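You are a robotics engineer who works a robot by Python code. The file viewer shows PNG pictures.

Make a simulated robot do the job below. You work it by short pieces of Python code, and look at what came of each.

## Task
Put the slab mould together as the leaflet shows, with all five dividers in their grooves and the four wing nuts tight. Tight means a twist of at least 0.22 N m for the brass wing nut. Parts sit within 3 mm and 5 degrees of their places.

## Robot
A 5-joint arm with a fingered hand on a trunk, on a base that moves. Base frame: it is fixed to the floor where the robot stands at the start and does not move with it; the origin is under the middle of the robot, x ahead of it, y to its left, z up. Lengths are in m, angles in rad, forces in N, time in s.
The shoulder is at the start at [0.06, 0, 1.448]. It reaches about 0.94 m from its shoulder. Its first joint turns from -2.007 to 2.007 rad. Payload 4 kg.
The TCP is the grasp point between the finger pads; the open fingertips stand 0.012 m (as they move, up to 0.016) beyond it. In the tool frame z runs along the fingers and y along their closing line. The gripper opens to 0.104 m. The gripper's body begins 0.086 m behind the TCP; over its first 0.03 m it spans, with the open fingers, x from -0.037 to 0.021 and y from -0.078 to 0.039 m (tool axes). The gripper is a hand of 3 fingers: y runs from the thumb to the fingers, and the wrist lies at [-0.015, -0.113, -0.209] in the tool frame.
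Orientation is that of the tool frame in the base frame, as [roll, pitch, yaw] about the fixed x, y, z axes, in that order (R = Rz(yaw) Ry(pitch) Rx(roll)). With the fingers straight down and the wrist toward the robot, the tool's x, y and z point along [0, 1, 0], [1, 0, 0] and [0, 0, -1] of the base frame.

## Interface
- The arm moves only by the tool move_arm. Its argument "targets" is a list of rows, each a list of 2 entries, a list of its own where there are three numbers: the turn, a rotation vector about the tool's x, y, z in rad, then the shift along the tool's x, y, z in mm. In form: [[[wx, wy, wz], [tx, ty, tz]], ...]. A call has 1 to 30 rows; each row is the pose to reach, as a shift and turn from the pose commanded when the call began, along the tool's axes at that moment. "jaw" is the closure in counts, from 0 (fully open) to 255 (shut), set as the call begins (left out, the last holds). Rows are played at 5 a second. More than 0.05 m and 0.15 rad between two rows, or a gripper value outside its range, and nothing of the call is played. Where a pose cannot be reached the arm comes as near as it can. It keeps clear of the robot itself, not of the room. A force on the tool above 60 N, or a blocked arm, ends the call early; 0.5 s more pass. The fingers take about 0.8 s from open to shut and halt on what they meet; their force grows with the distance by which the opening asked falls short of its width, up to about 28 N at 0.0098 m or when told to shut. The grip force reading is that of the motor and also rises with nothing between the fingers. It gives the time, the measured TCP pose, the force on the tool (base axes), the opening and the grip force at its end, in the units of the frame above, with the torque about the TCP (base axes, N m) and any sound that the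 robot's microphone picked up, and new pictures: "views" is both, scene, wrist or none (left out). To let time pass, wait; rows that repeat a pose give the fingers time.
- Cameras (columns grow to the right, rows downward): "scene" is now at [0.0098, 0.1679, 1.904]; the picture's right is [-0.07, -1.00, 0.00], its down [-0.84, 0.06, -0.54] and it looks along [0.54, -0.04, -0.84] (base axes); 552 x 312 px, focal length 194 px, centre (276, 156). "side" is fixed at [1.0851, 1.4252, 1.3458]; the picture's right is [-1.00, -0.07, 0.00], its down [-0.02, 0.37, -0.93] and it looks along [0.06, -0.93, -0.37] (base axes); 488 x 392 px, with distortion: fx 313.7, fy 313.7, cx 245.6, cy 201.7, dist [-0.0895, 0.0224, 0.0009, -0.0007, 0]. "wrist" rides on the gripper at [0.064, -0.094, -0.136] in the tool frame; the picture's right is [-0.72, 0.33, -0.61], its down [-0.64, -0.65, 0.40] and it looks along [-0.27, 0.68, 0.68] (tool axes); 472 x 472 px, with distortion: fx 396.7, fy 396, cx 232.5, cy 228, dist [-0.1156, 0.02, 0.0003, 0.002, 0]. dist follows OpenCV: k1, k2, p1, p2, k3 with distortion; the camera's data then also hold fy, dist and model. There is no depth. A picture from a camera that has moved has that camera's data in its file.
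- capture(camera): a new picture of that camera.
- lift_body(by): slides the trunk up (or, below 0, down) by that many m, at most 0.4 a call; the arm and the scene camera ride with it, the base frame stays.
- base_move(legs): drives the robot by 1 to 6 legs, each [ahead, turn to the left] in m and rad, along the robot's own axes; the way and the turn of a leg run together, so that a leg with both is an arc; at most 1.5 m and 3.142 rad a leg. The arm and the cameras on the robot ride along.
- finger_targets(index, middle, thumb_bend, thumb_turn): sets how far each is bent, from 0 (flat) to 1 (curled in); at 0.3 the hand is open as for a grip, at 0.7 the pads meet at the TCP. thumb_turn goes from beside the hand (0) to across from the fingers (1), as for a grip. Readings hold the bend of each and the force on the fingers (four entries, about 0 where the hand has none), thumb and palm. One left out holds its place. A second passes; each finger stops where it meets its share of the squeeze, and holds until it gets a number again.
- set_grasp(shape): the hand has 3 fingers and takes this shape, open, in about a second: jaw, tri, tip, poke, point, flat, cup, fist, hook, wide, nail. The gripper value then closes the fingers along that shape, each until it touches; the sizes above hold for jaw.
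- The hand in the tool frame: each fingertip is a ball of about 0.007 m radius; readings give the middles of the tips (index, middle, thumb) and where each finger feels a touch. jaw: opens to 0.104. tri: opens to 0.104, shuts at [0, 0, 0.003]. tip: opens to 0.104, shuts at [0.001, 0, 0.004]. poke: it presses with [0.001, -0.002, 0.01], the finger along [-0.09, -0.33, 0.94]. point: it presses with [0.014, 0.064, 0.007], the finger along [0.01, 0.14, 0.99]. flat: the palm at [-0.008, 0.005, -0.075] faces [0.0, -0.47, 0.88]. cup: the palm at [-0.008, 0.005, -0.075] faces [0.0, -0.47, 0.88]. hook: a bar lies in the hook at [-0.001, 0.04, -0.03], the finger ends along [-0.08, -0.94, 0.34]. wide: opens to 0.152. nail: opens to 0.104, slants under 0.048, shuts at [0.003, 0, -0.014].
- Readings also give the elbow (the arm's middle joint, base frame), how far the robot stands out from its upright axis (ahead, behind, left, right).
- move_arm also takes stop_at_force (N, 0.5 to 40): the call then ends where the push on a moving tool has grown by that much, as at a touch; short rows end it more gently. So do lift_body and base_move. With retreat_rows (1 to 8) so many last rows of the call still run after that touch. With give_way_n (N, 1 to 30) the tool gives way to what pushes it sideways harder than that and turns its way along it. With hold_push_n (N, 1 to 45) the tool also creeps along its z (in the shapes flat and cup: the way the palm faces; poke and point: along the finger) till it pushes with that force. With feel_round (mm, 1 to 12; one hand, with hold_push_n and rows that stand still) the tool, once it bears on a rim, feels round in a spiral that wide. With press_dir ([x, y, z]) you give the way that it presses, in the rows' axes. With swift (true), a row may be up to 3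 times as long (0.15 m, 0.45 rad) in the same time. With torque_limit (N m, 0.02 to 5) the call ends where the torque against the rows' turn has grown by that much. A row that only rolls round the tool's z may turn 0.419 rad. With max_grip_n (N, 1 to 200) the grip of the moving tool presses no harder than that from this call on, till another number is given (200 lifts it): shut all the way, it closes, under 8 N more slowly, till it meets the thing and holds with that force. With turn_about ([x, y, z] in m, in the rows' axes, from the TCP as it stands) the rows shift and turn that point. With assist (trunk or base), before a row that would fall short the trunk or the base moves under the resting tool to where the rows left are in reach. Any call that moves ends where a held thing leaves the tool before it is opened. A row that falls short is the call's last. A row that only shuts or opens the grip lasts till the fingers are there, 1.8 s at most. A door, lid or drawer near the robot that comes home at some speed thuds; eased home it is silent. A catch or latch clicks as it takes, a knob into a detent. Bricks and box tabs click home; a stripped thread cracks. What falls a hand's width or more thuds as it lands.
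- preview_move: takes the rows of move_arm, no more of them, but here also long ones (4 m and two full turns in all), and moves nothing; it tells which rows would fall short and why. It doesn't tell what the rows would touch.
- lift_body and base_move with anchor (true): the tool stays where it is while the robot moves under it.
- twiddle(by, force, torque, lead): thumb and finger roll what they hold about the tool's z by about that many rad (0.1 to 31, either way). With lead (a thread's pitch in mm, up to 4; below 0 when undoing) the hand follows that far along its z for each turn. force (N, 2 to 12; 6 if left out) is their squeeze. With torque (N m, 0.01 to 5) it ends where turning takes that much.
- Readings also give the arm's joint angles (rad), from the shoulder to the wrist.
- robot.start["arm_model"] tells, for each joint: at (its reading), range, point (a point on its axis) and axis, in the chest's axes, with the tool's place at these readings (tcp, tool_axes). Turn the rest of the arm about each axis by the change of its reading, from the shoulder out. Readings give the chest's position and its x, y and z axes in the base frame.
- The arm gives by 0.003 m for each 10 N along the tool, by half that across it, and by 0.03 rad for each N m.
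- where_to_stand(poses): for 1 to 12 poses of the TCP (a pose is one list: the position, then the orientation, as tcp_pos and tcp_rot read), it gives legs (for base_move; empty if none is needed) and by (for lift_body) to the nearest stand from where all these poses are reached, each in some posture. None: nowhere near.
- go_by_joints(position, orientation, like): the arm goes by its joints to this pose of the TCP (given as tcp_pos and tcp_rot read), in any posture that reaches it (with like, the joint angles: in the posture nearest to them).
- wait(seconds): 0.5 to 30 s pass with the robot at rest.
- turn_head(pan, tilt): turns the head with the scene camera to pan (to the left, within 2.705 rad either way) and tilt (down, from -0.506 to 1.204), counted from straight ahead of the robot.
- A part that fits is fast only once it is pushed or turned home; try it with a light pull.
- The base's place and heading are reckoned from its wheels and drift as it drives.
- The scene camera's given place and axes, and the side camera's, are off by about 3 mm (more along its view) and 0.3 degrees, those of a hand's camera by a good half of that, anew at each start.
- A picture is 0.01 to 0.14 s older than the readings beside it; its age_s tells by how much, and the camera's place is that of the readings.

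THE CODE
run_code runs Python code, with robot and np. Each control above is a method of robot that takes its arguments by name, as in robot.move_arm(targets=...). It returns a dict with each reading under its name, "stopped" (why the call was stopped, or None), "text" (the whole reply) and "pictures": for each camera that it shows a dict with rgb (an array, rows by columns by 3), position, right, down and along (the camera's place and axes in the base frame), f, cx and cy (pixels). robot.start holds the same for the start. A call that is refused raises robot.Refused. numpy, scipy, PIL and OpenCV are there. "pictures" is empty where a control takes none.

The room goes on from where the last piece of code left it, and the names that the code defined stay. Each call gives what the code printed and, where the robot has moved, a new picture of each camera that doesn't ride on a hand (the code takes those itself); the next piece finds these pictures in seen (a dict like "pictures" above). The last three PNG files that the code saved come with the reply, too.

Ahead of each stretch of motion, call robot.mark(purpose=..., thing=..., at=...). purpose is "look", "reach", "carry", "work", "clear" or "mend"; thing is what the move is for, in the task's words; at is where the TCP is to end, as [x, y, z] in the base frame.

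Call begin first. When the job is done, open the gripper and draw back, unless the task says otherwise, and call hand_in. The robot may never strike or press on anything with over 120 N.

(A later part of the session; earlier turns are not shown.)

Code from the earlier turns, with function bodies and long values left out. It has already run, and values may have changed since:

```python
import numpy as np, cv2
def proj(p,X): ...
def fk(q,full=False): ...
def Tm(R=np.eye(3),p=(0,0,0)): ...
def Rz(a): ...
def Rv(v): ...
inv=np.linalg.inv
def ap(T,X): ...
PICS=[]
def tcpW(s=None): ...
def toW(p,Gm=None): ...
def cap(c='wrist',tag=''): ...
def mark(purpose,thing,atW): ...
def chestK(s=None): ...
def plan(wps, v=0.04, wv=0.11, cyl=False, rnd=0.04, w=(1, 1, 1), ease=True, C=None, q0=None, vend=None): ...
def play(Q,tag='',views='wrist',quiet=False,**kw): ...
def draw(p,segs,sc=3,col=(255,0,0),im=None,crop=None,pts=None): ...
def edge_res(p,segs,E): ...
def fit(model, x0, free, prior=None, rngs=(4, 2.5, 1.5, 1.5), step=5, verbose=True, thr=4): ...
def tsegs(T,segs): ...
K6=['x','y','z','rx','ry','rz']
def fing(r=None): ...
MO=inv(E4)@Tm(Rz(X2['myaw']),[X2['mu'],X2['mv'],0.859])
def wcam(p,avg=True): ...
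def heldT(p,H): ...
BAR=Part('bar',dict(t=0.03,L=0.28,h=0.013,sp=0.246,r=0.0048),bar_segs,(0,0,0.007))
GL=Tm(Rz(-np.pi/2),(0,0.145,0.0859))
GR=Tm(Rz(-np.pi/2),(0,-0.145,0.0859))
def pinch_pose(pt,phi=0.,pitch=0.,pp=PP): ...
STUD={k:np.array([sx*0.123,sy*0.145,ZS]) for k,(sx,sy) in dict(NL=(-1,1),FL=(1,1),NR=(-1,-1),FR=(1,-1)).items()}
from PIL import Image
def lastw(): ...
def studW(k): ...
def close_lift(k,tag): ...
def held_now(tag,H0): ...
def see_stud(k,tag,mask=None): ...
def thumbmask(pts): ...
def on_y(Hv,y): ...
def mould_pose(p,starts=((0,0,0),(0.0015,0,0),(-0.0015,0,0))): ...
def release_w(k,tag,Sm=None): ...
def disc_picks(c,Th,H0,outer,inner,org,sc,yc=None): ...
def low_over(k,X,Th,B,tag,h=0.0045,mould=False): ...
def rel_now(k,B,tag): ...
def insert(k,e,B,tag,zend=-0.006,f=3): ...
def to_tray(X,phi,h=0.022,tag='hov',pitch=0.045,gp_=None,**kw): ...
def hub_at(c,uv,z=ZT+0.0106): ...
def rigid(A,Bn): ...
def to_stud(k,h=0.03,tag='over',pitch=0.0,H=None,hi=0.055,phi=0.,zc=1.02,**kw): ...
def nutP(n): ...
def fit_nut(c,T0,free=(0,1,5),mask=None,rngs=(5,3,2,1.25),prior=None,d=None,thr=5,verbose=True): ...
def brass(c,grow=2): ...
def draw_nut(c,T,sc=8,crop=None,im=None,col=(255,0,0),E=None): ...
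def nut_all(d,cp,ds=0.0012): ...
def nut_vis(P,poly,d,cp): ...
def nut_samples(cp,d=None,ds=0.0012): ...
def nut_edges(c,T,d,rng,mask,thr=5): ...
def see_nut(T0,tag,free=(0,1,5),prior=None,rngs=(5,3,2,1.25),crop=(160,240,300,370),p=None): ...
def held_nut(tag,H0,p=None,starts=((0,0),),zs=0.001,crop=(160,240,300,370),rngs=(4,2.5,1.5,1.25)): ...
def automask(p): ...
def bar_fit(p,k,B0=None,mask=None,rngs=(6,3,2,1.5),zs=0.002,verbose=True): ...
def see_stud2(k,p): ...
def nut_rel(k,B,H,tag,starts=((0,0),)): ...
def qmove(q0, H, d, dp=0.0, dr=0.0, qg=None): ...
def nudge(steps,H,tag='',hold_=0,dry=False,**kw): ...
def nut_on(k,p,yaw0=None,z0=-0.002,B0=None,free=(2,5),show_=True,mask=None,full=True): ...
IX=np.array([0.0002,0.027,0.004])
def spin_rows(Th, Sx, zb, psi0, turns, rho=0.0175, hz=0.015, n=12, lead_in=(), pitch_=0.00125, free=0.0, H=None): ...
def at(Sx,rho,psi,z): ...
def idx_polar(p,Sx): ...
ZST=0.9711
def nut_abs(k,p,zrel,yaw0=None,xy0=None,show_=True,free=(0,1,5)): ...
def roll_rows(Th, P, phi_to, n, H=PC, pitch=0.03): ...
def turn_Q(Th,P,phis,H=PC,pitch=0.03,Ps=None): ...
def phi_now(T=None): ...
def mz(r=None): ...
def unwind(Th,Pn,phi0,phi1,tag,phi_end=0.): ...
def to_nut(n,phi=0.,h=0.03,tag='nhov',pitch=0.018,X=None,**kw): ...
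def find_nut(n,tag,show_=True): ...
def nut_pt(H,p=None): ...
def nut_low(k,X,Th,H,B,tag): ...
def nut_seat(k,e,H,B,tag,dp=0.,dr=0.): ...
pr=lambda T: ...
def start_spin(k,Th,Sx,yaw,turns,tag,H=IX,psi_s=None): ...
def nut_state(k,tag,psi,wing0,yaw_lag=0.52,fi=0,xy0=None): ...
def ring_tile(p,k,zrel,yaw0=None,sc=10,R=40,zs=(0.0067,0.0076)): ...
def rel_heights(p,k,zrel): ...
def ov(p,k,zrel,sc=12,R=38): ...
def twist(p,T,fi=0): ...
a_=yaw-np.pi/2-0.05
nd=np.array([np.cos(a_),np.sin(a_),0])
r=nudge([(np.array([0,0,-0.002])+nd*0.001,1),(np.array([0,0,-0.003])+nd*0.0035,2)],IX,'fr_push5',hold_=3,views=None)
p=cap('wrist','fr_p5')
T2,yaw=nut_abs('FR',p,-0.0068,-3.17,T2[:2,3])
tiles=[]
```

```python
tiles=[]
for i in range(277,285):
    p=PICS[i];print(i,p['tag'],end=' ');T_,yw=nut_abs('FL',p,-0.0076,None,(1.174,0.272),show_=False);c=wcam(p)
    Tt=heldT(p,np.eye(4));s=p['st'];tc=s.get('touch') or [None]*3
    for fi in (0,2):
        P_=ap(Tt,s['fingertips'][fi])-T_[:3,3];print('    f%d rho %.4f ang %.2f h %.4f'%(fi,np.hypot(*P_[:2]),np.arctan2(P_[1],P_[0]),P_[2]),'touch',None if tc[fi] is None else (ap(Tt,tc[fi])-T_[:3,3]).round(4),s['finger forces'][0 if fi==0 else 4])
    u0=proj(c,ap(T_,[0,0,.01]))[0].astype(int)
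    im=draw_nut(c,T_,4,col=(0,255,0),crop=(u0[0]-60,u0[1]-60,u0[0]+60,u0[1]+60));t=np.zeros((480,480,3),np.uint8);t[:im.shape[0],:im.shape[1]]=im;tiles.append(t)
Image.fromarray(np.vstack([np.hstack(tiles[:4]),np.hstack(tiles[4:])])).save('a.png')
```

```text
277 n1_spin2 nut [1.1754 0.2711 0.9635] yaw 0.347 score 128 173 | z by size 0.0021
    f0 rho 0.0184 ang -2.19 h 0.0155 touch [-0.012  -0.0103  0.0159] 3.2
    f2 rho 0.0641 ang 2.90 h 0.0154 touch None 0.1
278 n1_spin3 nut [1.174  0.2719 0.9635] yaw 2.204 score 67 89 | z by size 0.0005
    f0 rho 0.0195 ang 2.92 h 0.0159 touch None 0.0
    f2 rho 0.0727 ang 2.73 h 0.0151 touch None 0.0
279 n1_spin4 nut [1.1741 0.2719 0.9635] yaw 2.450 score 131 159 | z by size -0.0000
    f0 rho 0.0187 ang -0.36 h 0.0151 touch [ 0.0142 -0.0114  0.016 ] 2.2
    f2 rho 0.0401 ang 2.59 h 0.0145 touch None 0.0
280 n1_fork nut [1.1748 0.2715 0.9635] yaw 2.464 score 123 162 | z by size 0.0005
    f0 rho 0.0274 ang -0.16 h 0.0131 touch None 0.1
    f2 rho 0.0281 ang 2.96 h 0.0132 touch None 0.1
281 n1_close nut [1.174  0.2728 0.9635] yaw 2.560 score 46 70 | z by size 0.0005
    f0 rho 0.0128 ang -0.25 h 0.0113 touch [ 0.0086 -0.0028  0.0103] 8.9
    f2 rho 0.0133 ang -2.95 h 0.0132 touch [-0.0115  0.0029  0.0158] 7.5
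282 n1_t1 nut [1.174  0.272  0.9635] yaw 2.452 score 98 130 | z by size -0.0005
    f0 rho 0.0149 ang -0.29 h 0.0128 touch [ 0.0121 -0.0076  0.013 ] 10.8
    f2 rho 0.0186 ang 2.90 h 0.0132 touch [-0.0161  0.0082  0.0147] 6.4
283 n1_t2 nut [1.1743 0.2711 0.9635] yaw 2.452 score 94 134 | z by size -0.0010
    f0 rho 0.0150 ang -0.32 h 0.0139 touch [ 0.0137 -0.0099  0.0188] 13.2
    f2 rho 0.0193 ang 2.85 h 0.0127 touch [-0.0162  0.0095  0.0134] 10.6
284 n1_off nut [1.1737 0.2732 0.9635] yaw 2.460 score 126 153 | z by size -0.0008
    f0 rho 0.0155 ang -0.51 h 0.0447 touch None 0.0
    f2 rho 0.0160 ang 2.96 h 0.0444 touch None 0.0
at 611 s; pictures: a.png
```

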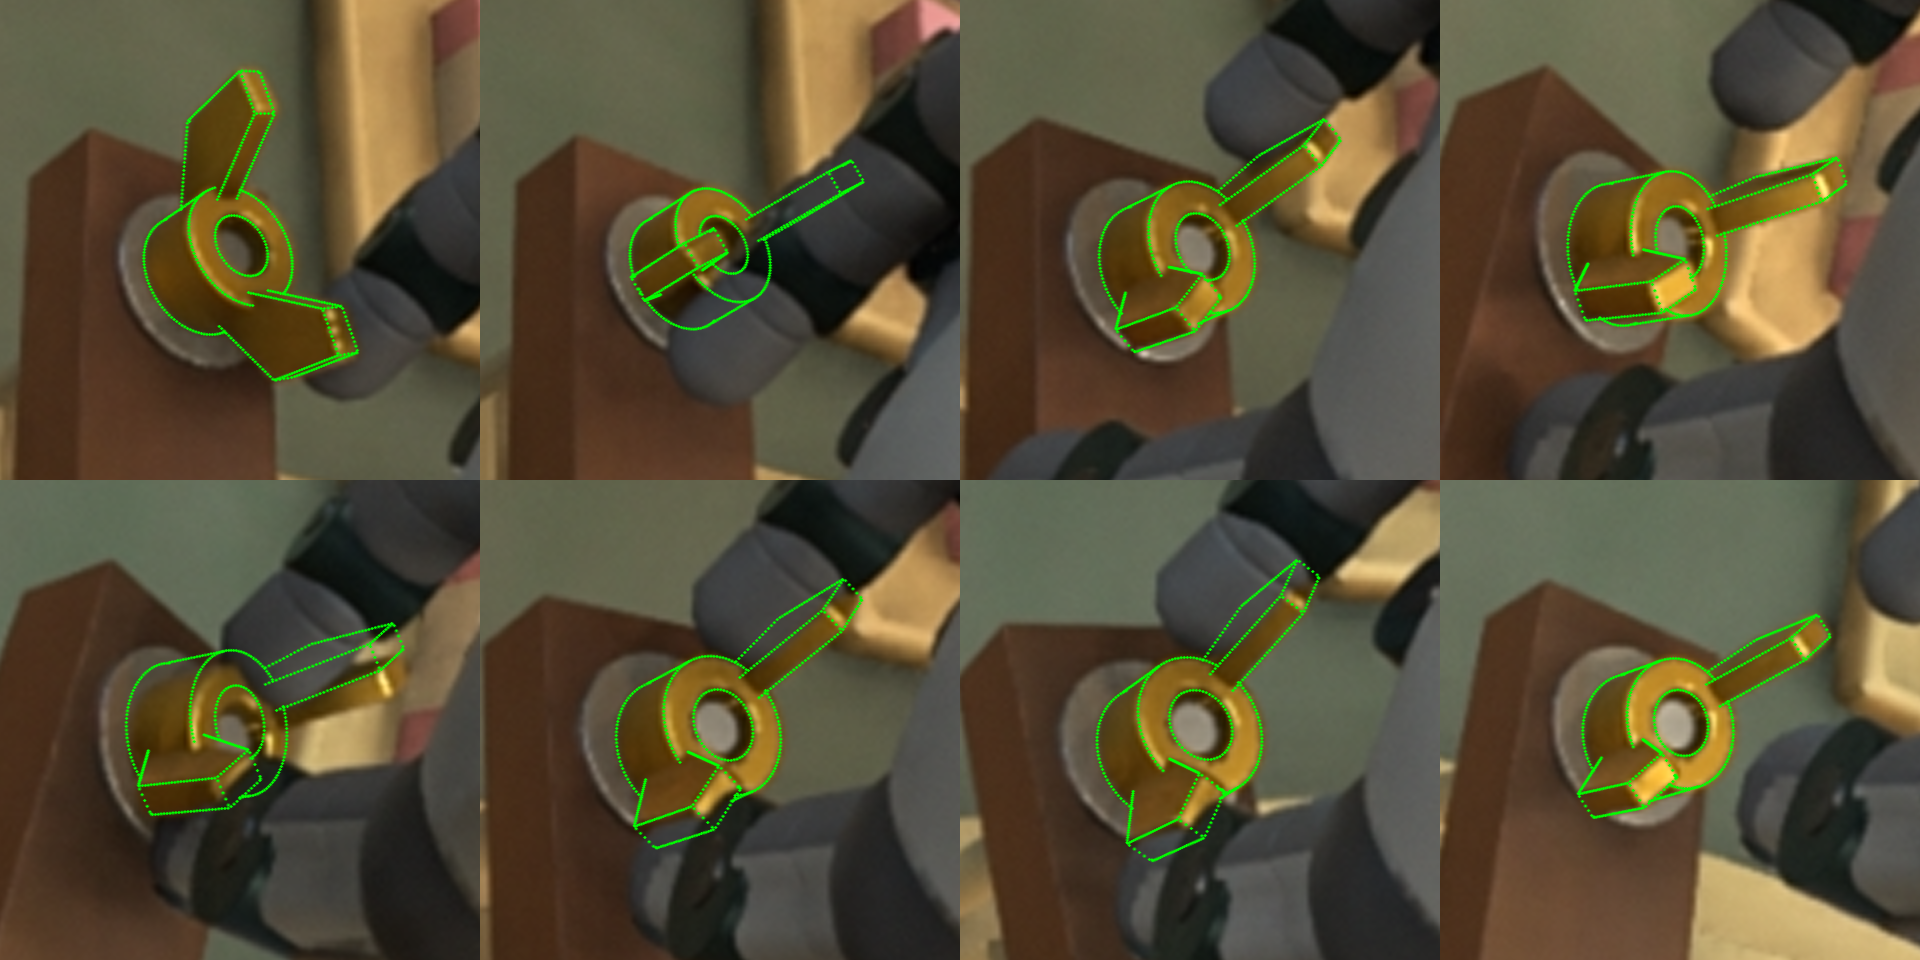

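```python
def stud_tile(i,k,sc=16,R=28):
    p=PICS[i];c=wcam(p)
    import io,contextlib
    with contextlib.redirect_stdout(io.StringIO()): B,X=see_stud2(k,p)
    im=cv2.resize(np.clip((c['rgb']/255.)**0.8*255,0,255).astype(np.uint8),None,fx=sc,fy=sc,interpolation=cv2.INTER_CUBIC)
    a=np.linspace(0,2*np.pi,48,endpoint=False)
    def ring(r,z,col,st=1):
        for x in proj(c,X+np.c_[r*np.cos(a),r*np.sin(a),0*a+z][::st]): cv2.circle(im,tuple((((x+.5)*sc-.5)*16).astype(int)),24,col,-1,cv2.LINE_AA,4)
    ring(0.003,0,(0,255,0),2);ring(0.0121,-0.0075,(255,0,0));ring(0.0121,-0.0085,(0,0,255));ring(0.004,-0.0075,(255,0,0),2)
    u0=proj(c,X-[0,0,.005])[0].astype(int);im=np.pad(im,((R*sc,R*sc),(R*sc,R*sc),(0,0)))
    print(i,p['tag'],k,X,ap(inv(B),X),c['position']-X)
    return im[u0[1]*sc:(u0[1]+2*R)*sc,u0[0]*sc:(u0[0]+2*R)*sc]
tiles=[stud_tile(272,'FL'),stud_tile(289,'FR')]
for i in (231,240,249,267):
    c=wcam(PICS[i]);Tt=heldT(PICS[i],np.eye(4));print(i,PICS[i]['tag'],Tt[:3,3])
Image.fromarray(np.hstack(tiles)).save('a.png')
```

```text
272 n1_over FL [1.1737 0.2702 0.9705] [0.0007 0.122  0.025 ] [-0.0489  0.1035  0.1749]
289 n2_over FR [ 1.1673 -0.0167  0.9706] [-0.001   0.1224  0.025 ] [-0.0207  0.1166  0.1739]
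231 w2_off2 [1.1756 0.2684 0.9895]
240 w1_off [0.9351 0.2794 0.9916]
249 w0_off [ 1.1657 -0.018   0.9928]
267 w3_off [ 0.9216 -0.014   0.991 ]
at 611 s; pictures: a.png
```

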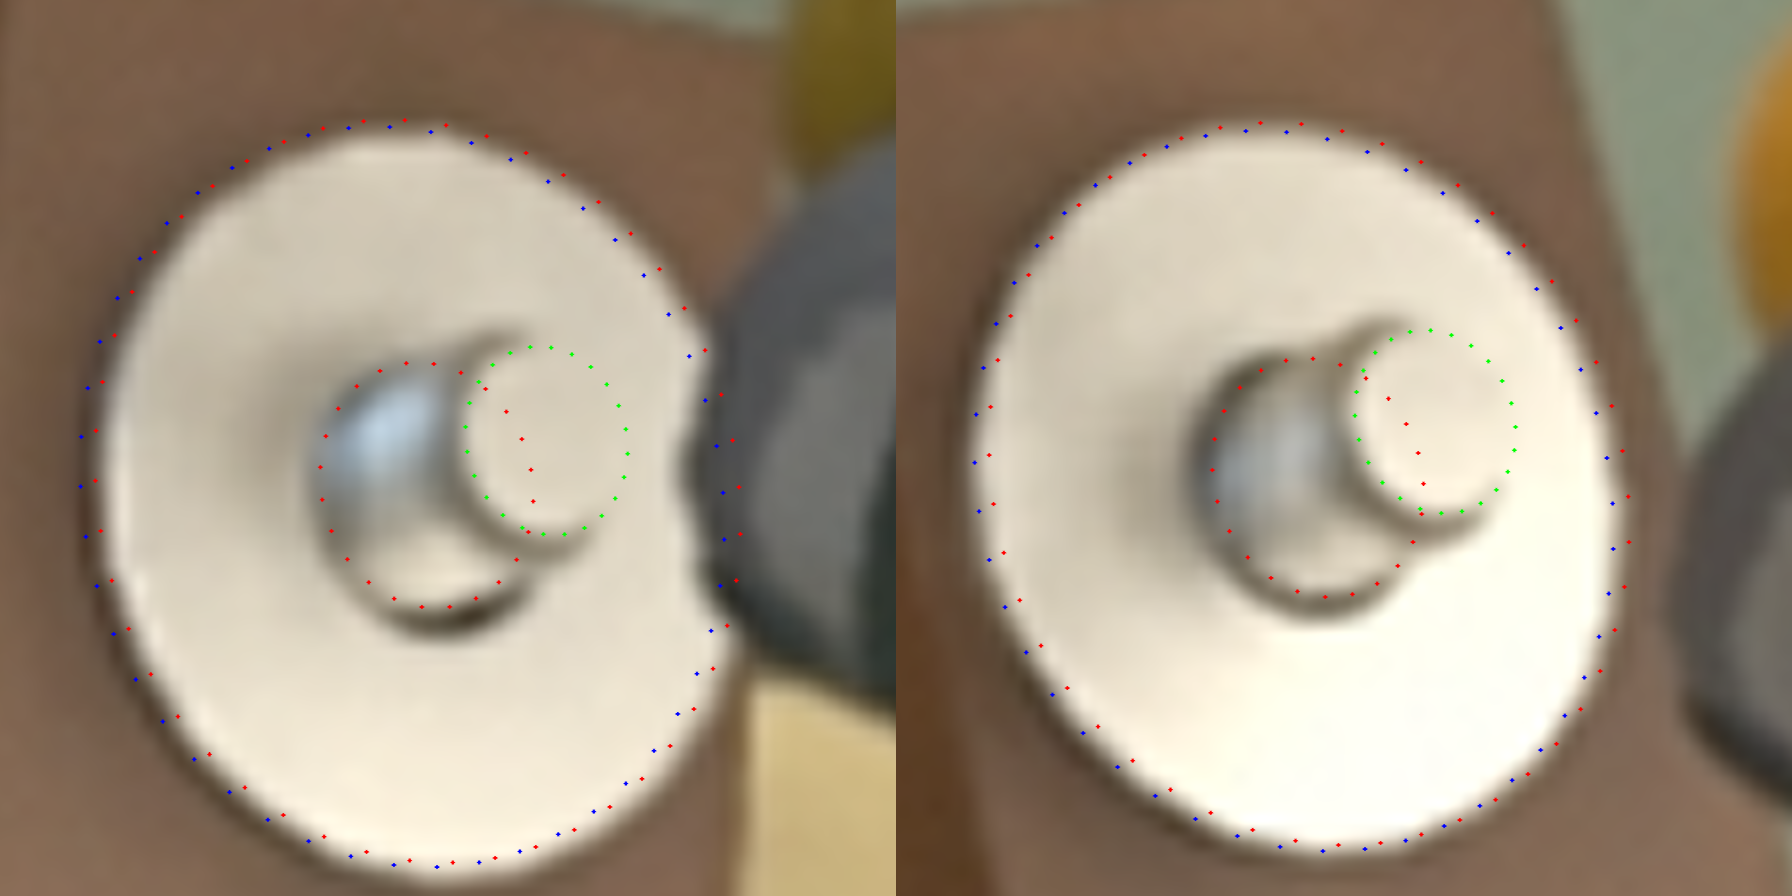

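```python
print([(i,p['cam'],p['tag']) for i,p in enumerate(PICS) if p['rgb'].shape[0]!=472][-12:])
p=lastw();c=wcam(p)
a=cv2.resize(p['rgb'],None,fx=2,fy=2,interpolation=cv2.INTER_CUBIC);b=cv2.resize(PICS[289]['rgb'],None,fx=2,fy=2,interpolation=cv2.INTER_CUBIC)
Image.fromarray(np.hstack([a,b])).save('a.png')
s=seen['side']['rgb'];Image.fromarray(cv2.resize(s[130:210,225:325],None,fx=12,fy=12,interpolation=cv2.INTER_CUBIC)).save('b.png')
```

```text
[(138, 'scene', 'now'), (139, 'side', 'now'), (143, 'scene', 'bar1 stand'), (150, 'scene', 'left stand'), (168, 'side', 'x'), (169, 'scene', 'x'), (170, 'side', 'x'), (177, 'scene', 'final stand'), (179, 'scene', 'x'), (204, 'side', 'x'), (206, 'side', 'x'), (211, 'side', 'x')]
at 611 s; pictures: a.png, b.png
```

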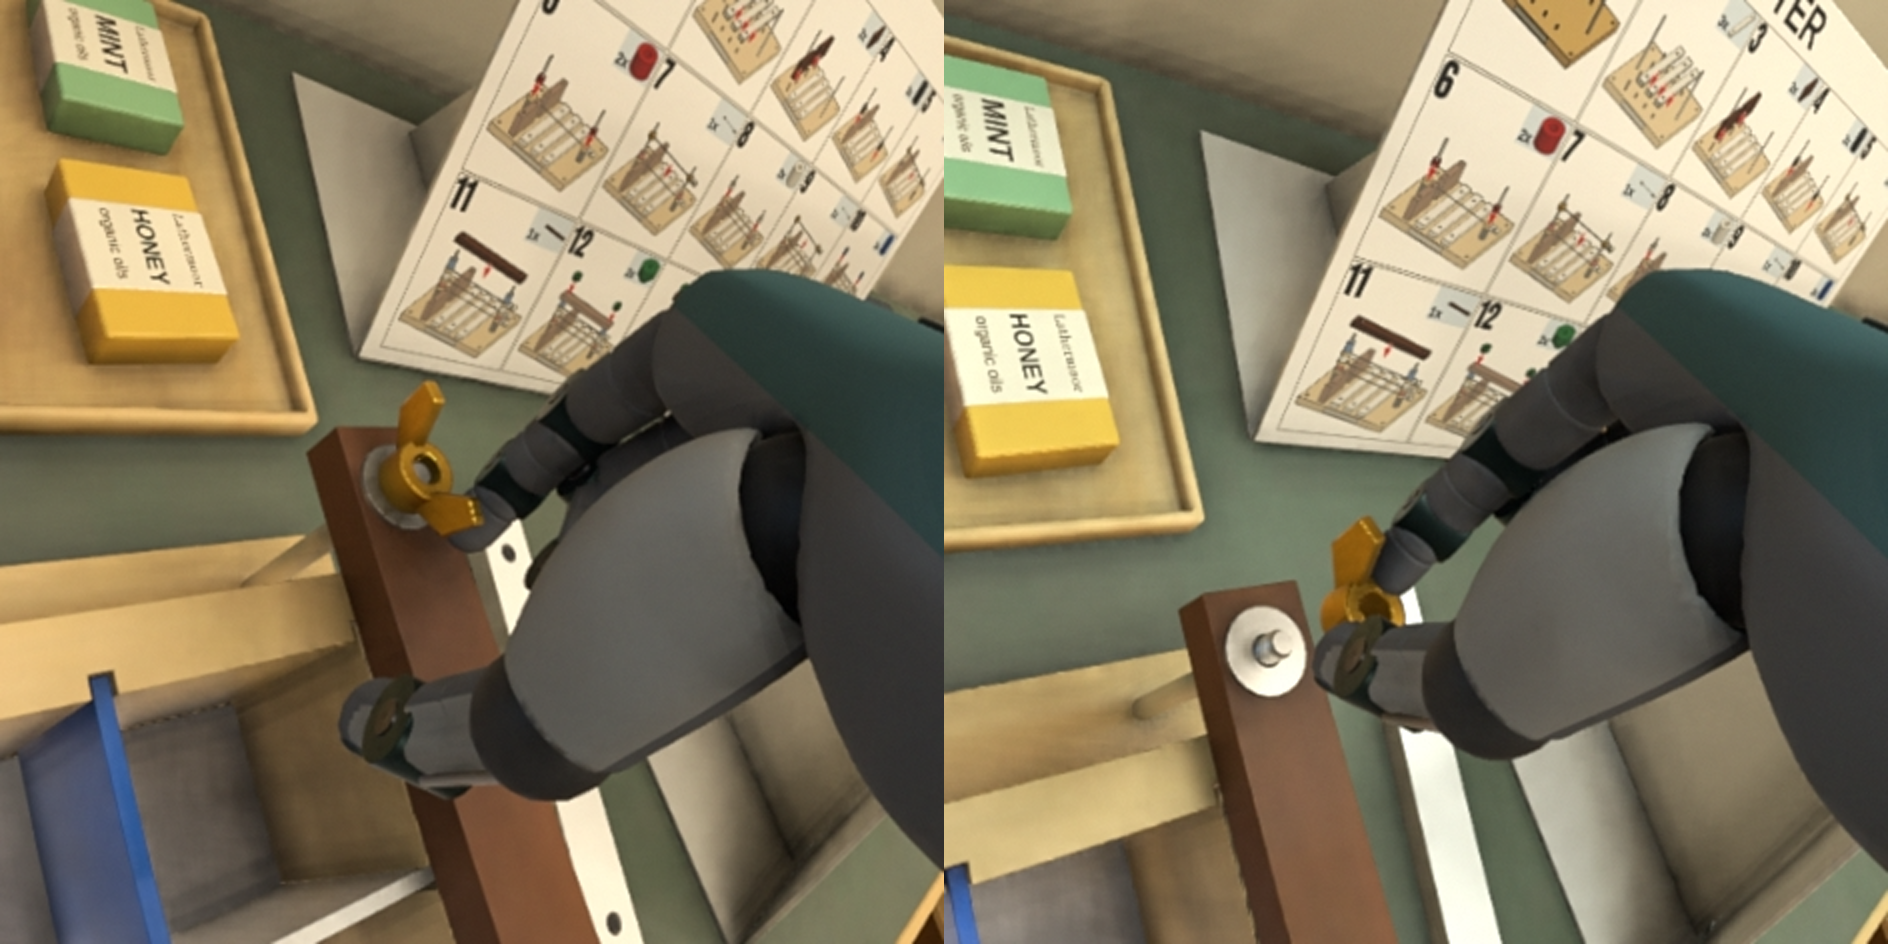

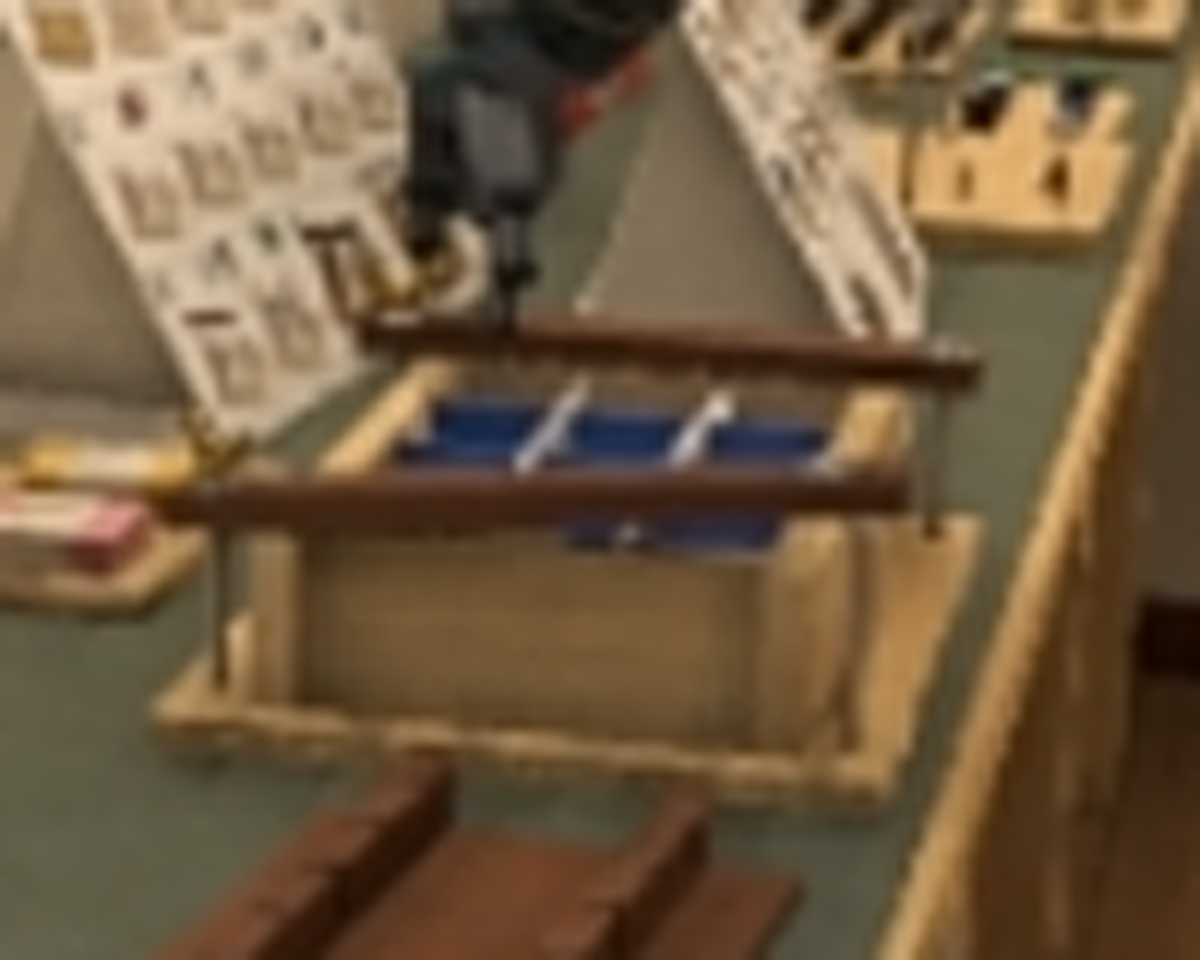

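```python
def bar_tilt(p,k,M=None,starts=(0,0.035,0.07),sign=1,show_=None):
    c=wcam(p);mk=automask(p)|brass(c,3);M=MO if M is None else M
    B0=M@(GL if k[1]=='L' else GR)@Tm(p=[0,0,0.001]);S0=ap(M,STUD[k])-[0,0,0.008];cpB=ap(inv(B0),c['position']);best=None
    def pose(x):
        piv=Tm(p=S0);return piv@Tm(Rv([x['rx'],x['ry'],x['rz']]),[x['x'],x['y'],x['z']])@inv(piv)@B0
    def mod(x): return [(c,tsegs(pose(x),BAR.segs(cpB,bottom=True)),(mk,[]))]
    for a in starts:
        x0={q:0. for q in K6};x0['ry']=a
        x,Es=fit(mod,x0,['x','y','z','rz','ry'],dict(x=(0,.003),y=(0,.003),z=(0,.002),rz=(0,.004)),rngs=(6,3,2,1.5),step=3,thr=3,verbose=False)
        r=edge_res(c,mod(x)[0][1],Es[0]);sc=(np.abs(r)<0.5).sum()
        if best is None or sc>best[0]: best=(sc,x,mod(x)[0][1],Es[0])
    print(p['tag'],best[0],{q:round(v,4) for q,v in best[1].items()})
    return pose(best[1]),best[2]
for i in (272,276,277,278,279,284): B_,S_=bar_tilt(PICS[i],'FL')
im1=draw(wcam(PICS[284]),S_,sc=2)
for i in (289,293,294,295): B_,S_=bar_tilt(PICS[i],'FR',starts=(0,0.02))
im2=draw(wcam(PICS[295]),S_,sc=2)
Image.fromarray(np.hstack([im1,im2])).save('a.png')
```

```text
n1_over 51 {'x': np.float64(-0.0006), 'y': np.float64(-0.0013), 'z': np.float64(0.0003), 'rx': 0.0, 'ry': np.float64(-0.004), 'rz': np.float64(0.0005)}
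n1_spin1 17 {'x': np.float64(0.0), 'y': np.float64(0.0001), 'z': np.float64(-0.0), 'rx': 0.0, 'ry': np.float64(0.0005), 'rz': np.float64(0.0)}
n1_spin2 13 {'x': np.float64(-0.0001), 'y': np.float64(-0.0015), 'z': np.float64(0.0005), 'rx': 0.0, 'ry': np.float64(-0.0167), 'rz': np.float64(-0.0)}
n1_spin3 5 {'x': np.float64(-0.0001), 'y': np.float64(-0.004), 'z': np.float64(0.0004), 'rx': 0.0, 'ry': np.float64(-0.0361), 'rz': np.float64(0.0003)}
n1_spin4 4 {'x': np.float64(-0.0), 'y': np.float64(-0.0016), 'z': np.float64(0.0005), 'rx': 0.0, 'ry': np.float64(-0.0683), 'rz': np.float64(-0.0)}
n1_off 23 {'x': np.float64(-0.0001), 'y': np.float64(0.0017), 'z': np.float64(-0.0006), 'rx': 0.0, 'ry': np.float64(0.1063), 'rz': np.float64(-0.0)}
n2_over 61 {'x': np.float64(-0.0011), 'y': np.float64(0.0003), 'z': np.float64(0.0006), 'rx': 0.0, 'ry': np.float64(-0.009), 'rz': np.float64(-0.0007)}
n2_spin1 11 {'x': np.float64(0.0), 'y': np.float64(-0.0004), 'z': np.float64(0.0007), 'rx': 0.0, 'ry': np.float64(0.0161), 'rz': np.float64(-0.0001)}
fr_s2 4 {'x': np.float64(-0.0001), 'y': np.float64(-0.0014), 'z': np.float64(0.0005), 'rx': 0.0, 'ry': np.float64(-0.0314), 'rz': np.float64(-0.0)}
fr_s3 4 {'x': np.float64(0.0), 'y': np.float64(0.0009), 'z': np.float64(-0.0003), 'rx': 0.0, 'ry': np.float64(0.017), 'rz': np.float64(0.0)}
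at 611 s; pictures: a.png
```

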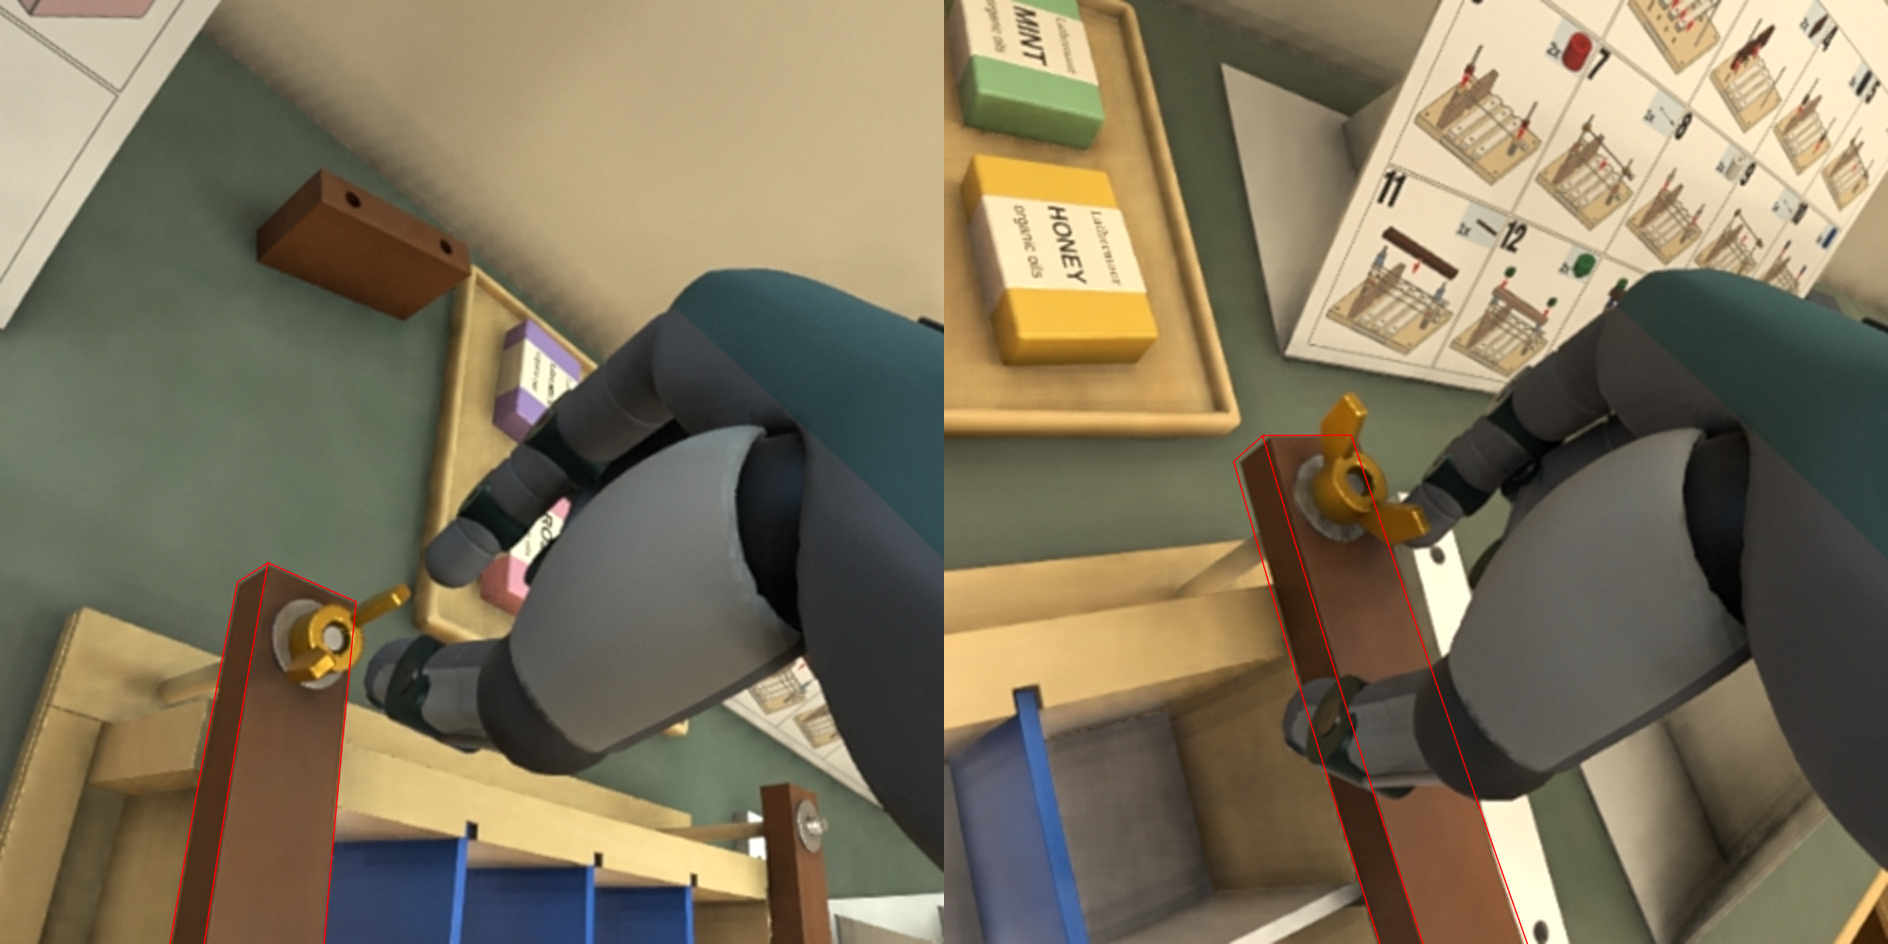

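```python
ps=cap('side','tilt');pc=cap('scene','tilt')
MO_old=MO.copy()
def barT(M,k,ry):
    B0=M@(GL if k[1]=='L' else GR)@Tm(p=[0,0,0.001]);piv=Tm(p=ap(M,STUD[k]+[-0.012,0,-0.024]));return piv@Tm(Rv(M[:3,1]*ry))@inv(piv)@B0
def studsegs(M): return [(ap(M,STUD[k]+[0,0,.001]),ap(M,STUD[k]*[1,1,0]+[0,0,0.015])) for k in STUD]
ims=[]
for p_,cr,sc in ((ps,(230,145,315,205),14),(pc,(338,118,428,192),12)):
    c=toW(p_);M=Tm(p=[0,0.005,0])@MO
    im=draw(c,tsegs(barT(M,'FL',0.08),BAR.segs(ap(inv(barT(M,'FL',0.08)),c['position']),bottom=True))+tsegs(barT(M,'FR',0),BAR.segs(ap(inv(barT(M,'FR',0)),c['position']),bottom=True))+studsegs(M),sc=sc,crop=cr,col=(0,255,0));ims.append(im)
Image.fromarray(ims[0]).save('a.png');Image.fromarray(ims[1]).save('b.png')
Image.fromarray(cv2.resize(pc['rgb'][118:192,338:428],None,fx=12,fy=12,interpolation=cv2.INTER_CUBIC)).save('c.png')
```

```text
at 615 s; pictures: a.png, b.png, c.png
```

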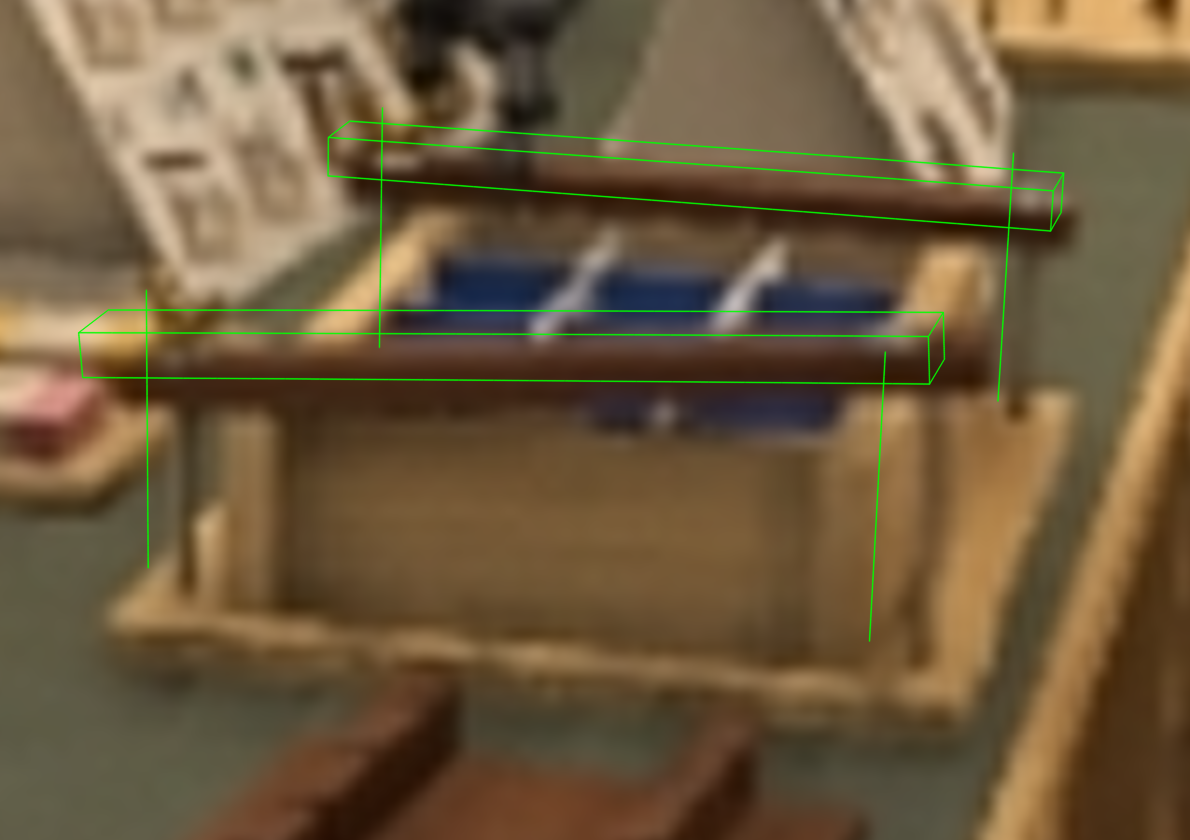

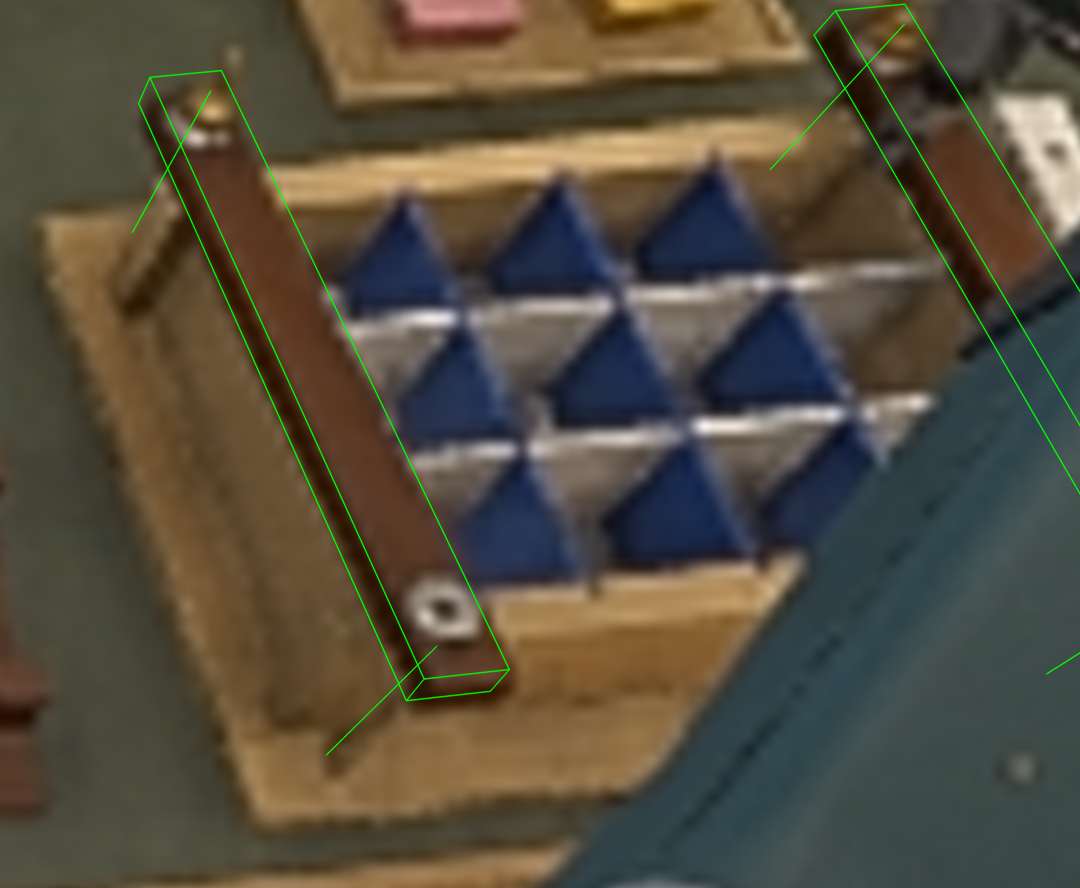

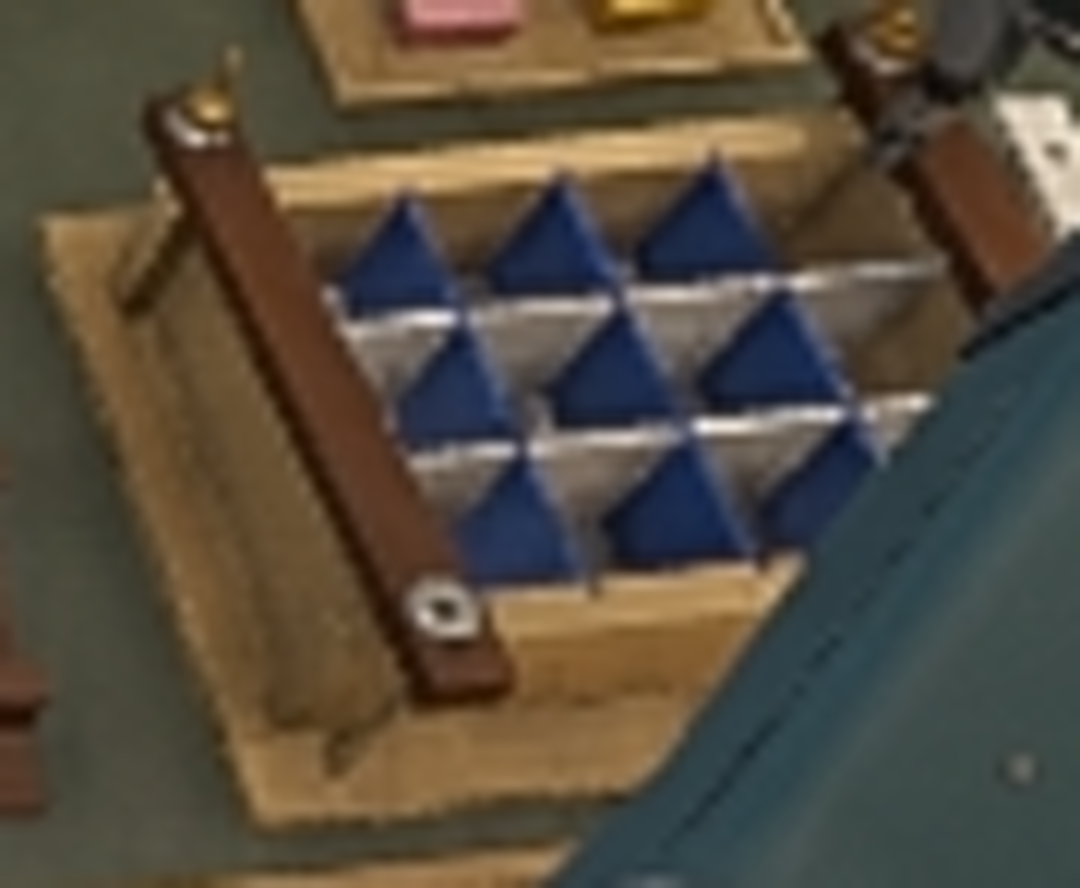

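```python
p=lastw();c=wcam(p)
MO=Tm(p=[0,0.006,0])@MO_old
M1,it,Es=mould_pose(p,starts=((0,0,0),(0.002,0,0),(-0.002,0,0),(0,0.002,0),(0,-0.002,0)))
print(M1[:3,3],np.arctan2(M1[1,0],M1[0,0]),{k:ap(M1,STUD[k]) for k in STUD})
```

```text
mould: n [59, 94, 0, 0, 0] score 136 med 0.10 moved [-0.0024 -0.0009 -0.0009] [ 0.0019 -0.0036  0.0142]
[1.0465 0.1354 0.8581] -0.006957261536348048 {'NL': array([0.9241, 0.281 , 0.9689]), 'FL': array([1.1701, 0.2793, 0.9698]), 'NR': array([ 0.9221, -0.009 ,  0.9683]), 'FR': array([ 1.1681, -0.0107,  0.9692])}
at 615 s; pictures: none, as the robot has not moved
```

```python
MO=Tm(Rz(-0.008),[1.0468,0.1355,0.859])
print({k:studW(k) for k in STUD})
SF=studW('FL');zb=ZST-0.0077
Q1=nudge([(np.array([0,-0.006,0.004]),1),(np.array([0,-0.011,0.012]),1)],IX,dry=True)
P0=ap(tcpW(),IX);off=np.array([0,-0.003,0.002])
tgt=at(SF,0.021,-1.7,zb+0.036)
wps=[pinch_pose(P0+[0,-0.011,0.038],0,0.03,IX),pinch_pose((1.155,0.13,1.022),0,0.03,IX),pinch_pose(tgt+[0,-0.02,0.016]+off,0,0.03,IX),pinch_pose(tgt+off,0,0.03,IX)]
Q2=plan(wps,v=0.04,rnd=0.03,q0=Q1[-1]);Q=Q1+Q2[1:]
print(len(Q),np.array([ap(chestK()@fk(q),IX) for q in Q]).round(3))
mark('mend','wing nut',wps[-1][:3,3])
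r=play(Q,'fl_hov',views=None);fing(r)
p=cap('wrist','fl_hov');Th=heldT(p,np.eye(4));T1,yaw1=nut_abs('FL',p,-0.0077,-0.68);print(ap(Th,IX)-T1[:3,3])
```

```text
{'NL': array([0.925 , 0.2815, 0.971 ]), 'FL': array([1.171 , 0.2795, 0.971 ]), 'NR': array([ 0.9226, -0.0085,  0.971 ]), 'FR': array([ 1.1686, -0.0105,  0.971 ])}
13 [[ 1.151 -0.015  0.978]
 [ 1.151 -0.021  0.982]
 [ 1.151 -0.026  0.99 ]
 [ 1.151 -0.026  1.004]
 [ 1.151 -0.004  1.017]
 [ 1.152  0.035  1.019]
 [ 1.153  0.075  1.02 ]
 [ 1.155  0.114  1.021]
 [ 1.158  0.153  1.021]
 [ 1.163  0.193  1.019]
 [ 1.167  0.227  1.018]
 [ 1.168  0.247  1.008]
 [ 1.168  0.256  1.001]]
t 618.2 stop None | tcpW [1.1428 0.2794 0.9999] y [ 0.87   -0.4926  0.0186] z [ 0.0177 -0.0065 -0.9998] | F [ 0.6852 -0.5004  0.8   ] M [-0.0198 -0.0031  0.02  ] open 0.0402 grip 0.1 | q [ 0.225  0.658  1.955 -0.134  0.002] base [ 0.586   0.5631 -0.2874] chest z 1.2498
   >> ["joints allow a turn about the tool's z of: [0.0, 0.0]"]
bend [0.54, 0.93, 0.55, 1.0] ff [0.0, 0.0, 0.0, 0.0, 0.1, 0.0] tips [[-0.0002, 0.0275, 0.0042], [-0.0089, -0.0039, -0.0478], [-0.0002, -0.0276, 0.0027]] touch None
nut [1.1716 0.2801 0.9634] yaw -0.667 score 133 156 | z by size 0.0000
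[-0.0049 -0.014   0.0328]
at 618 s; pictures: scene, side, a.png
```

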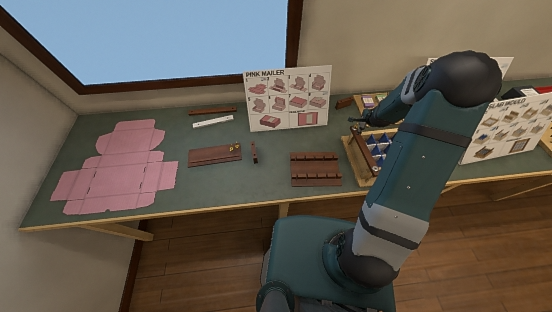

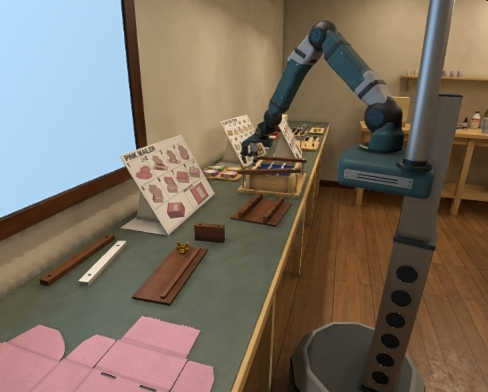

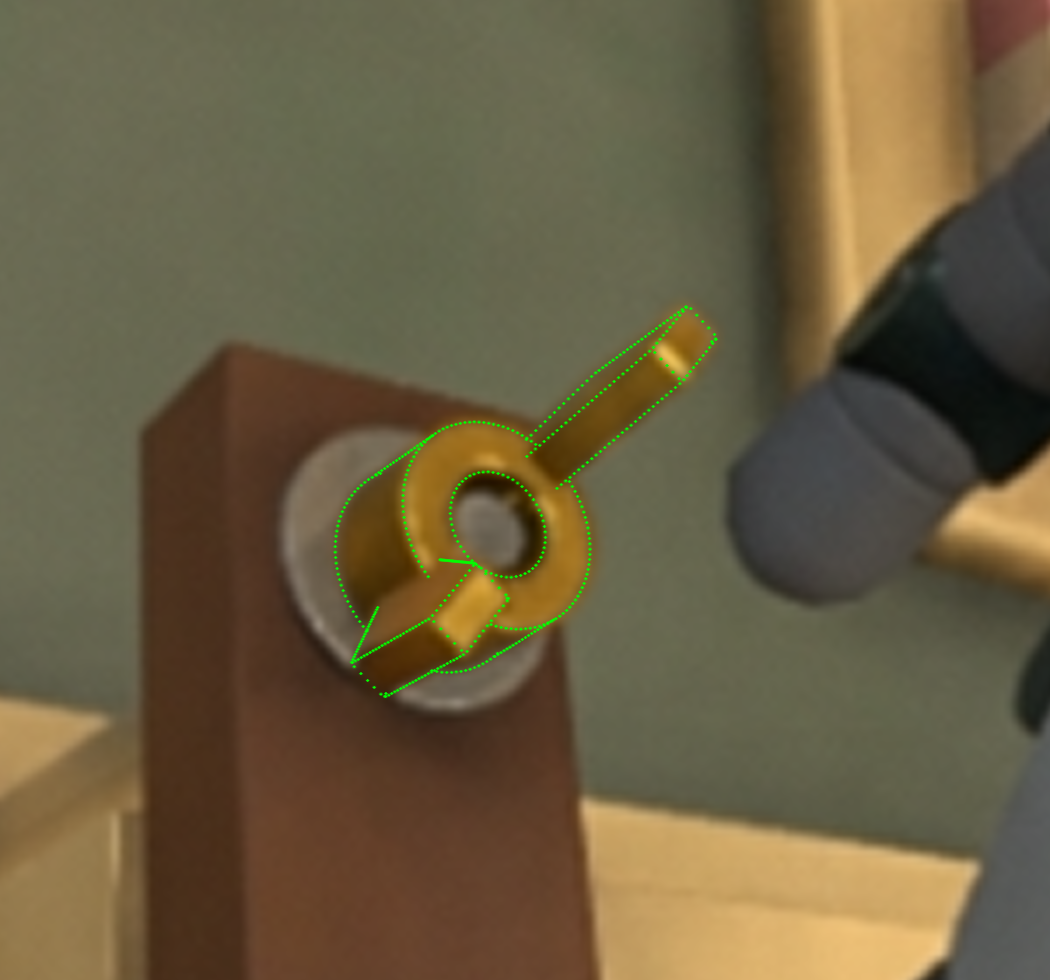

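```python
Image.fromarray(cv2.resize(lastw()['rgb'],None,fx=2,fy=2,interpolation=cv2.INTER_CUBIC)).save('b.png')
S1_=T1[:3,3].copy();P0=ap(Th,IX);hz=0.0165
steps=[(at(S1_,0.018,-1.7,zb+0.024)-P0,1),(at(S1_,0.018,-1.5,zb+hz)-P0,1)]+[(at(S1_,0.0178,a,zb+hz)-P0,1) for a in (-1.3,-1.1,-0.9,-0.7,-0.5)]
mark('mend','wing nut',ap(Th,np.zeros(3))+steps[-1][0])
r=nudge(steps,IX,'fl_back1',views=None,stop_at_force=11);fing(r)
p=cap('wrist','fl_b1');Th=heldT(p,np.eye(4));T1,yaw1=nut_abs('FL',p,-0.0077,None,S1_[:2]);P_=ap(Th,IX)-T1[:3,3];print(P_,np.arctan2(P_[1],P_[0]));twist(p,T1) if p['st'].get('touch') else 0
```

```text
t 620.3 stop None | tcpW [1.1619 0.2829 0.9834] y [ 0.8798 -0.4751  0.0146] z [ 0.0133 -0.0061 -0.9999] | F [-1.4551 -2.3522  0.6   ] M [-0.0281 -0.0145 -0.11  ] open 0.0382 grip 0.1 | q [ 0.204  0.723  1.887 -0.127  0.003] base [ 0.586   0.5631 -0.2874] chest z 1.2498
   >> ['touch: [[0.0037, 0.0266, 0.0026], -, -]', "joints allow a turn about the tool's z of: [0.0, 0.0]"]
bend [0.53, 0.93, 0.55, 1.0] ff [3.1, 0.0, 0.0, 0.1, 0.0, 0.1] tips [[-0.0007, 0.0279, 0.0042], [-0.0089, -0.0039, -0.0478], [-0.0002, -0.0276, 0.0027]] touch [[0.0037, 0.0266, 0.0026], None, None]
nut [1.1704 0.2803 0.9634] yaw -0.103 score 128 168 | z by size -0.0012
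[ 0.0156 -0.0096  0.0166] -0.5511204729173981
contact r 0.0180 h 0.0180 F [-1.5 -2.4  0.6] ff [3.1, 0.0, 0.0, 0.1, 0.0, 0.1] twist -0.049
at 621 s; pictures: scene, side, b.png, a.png
```

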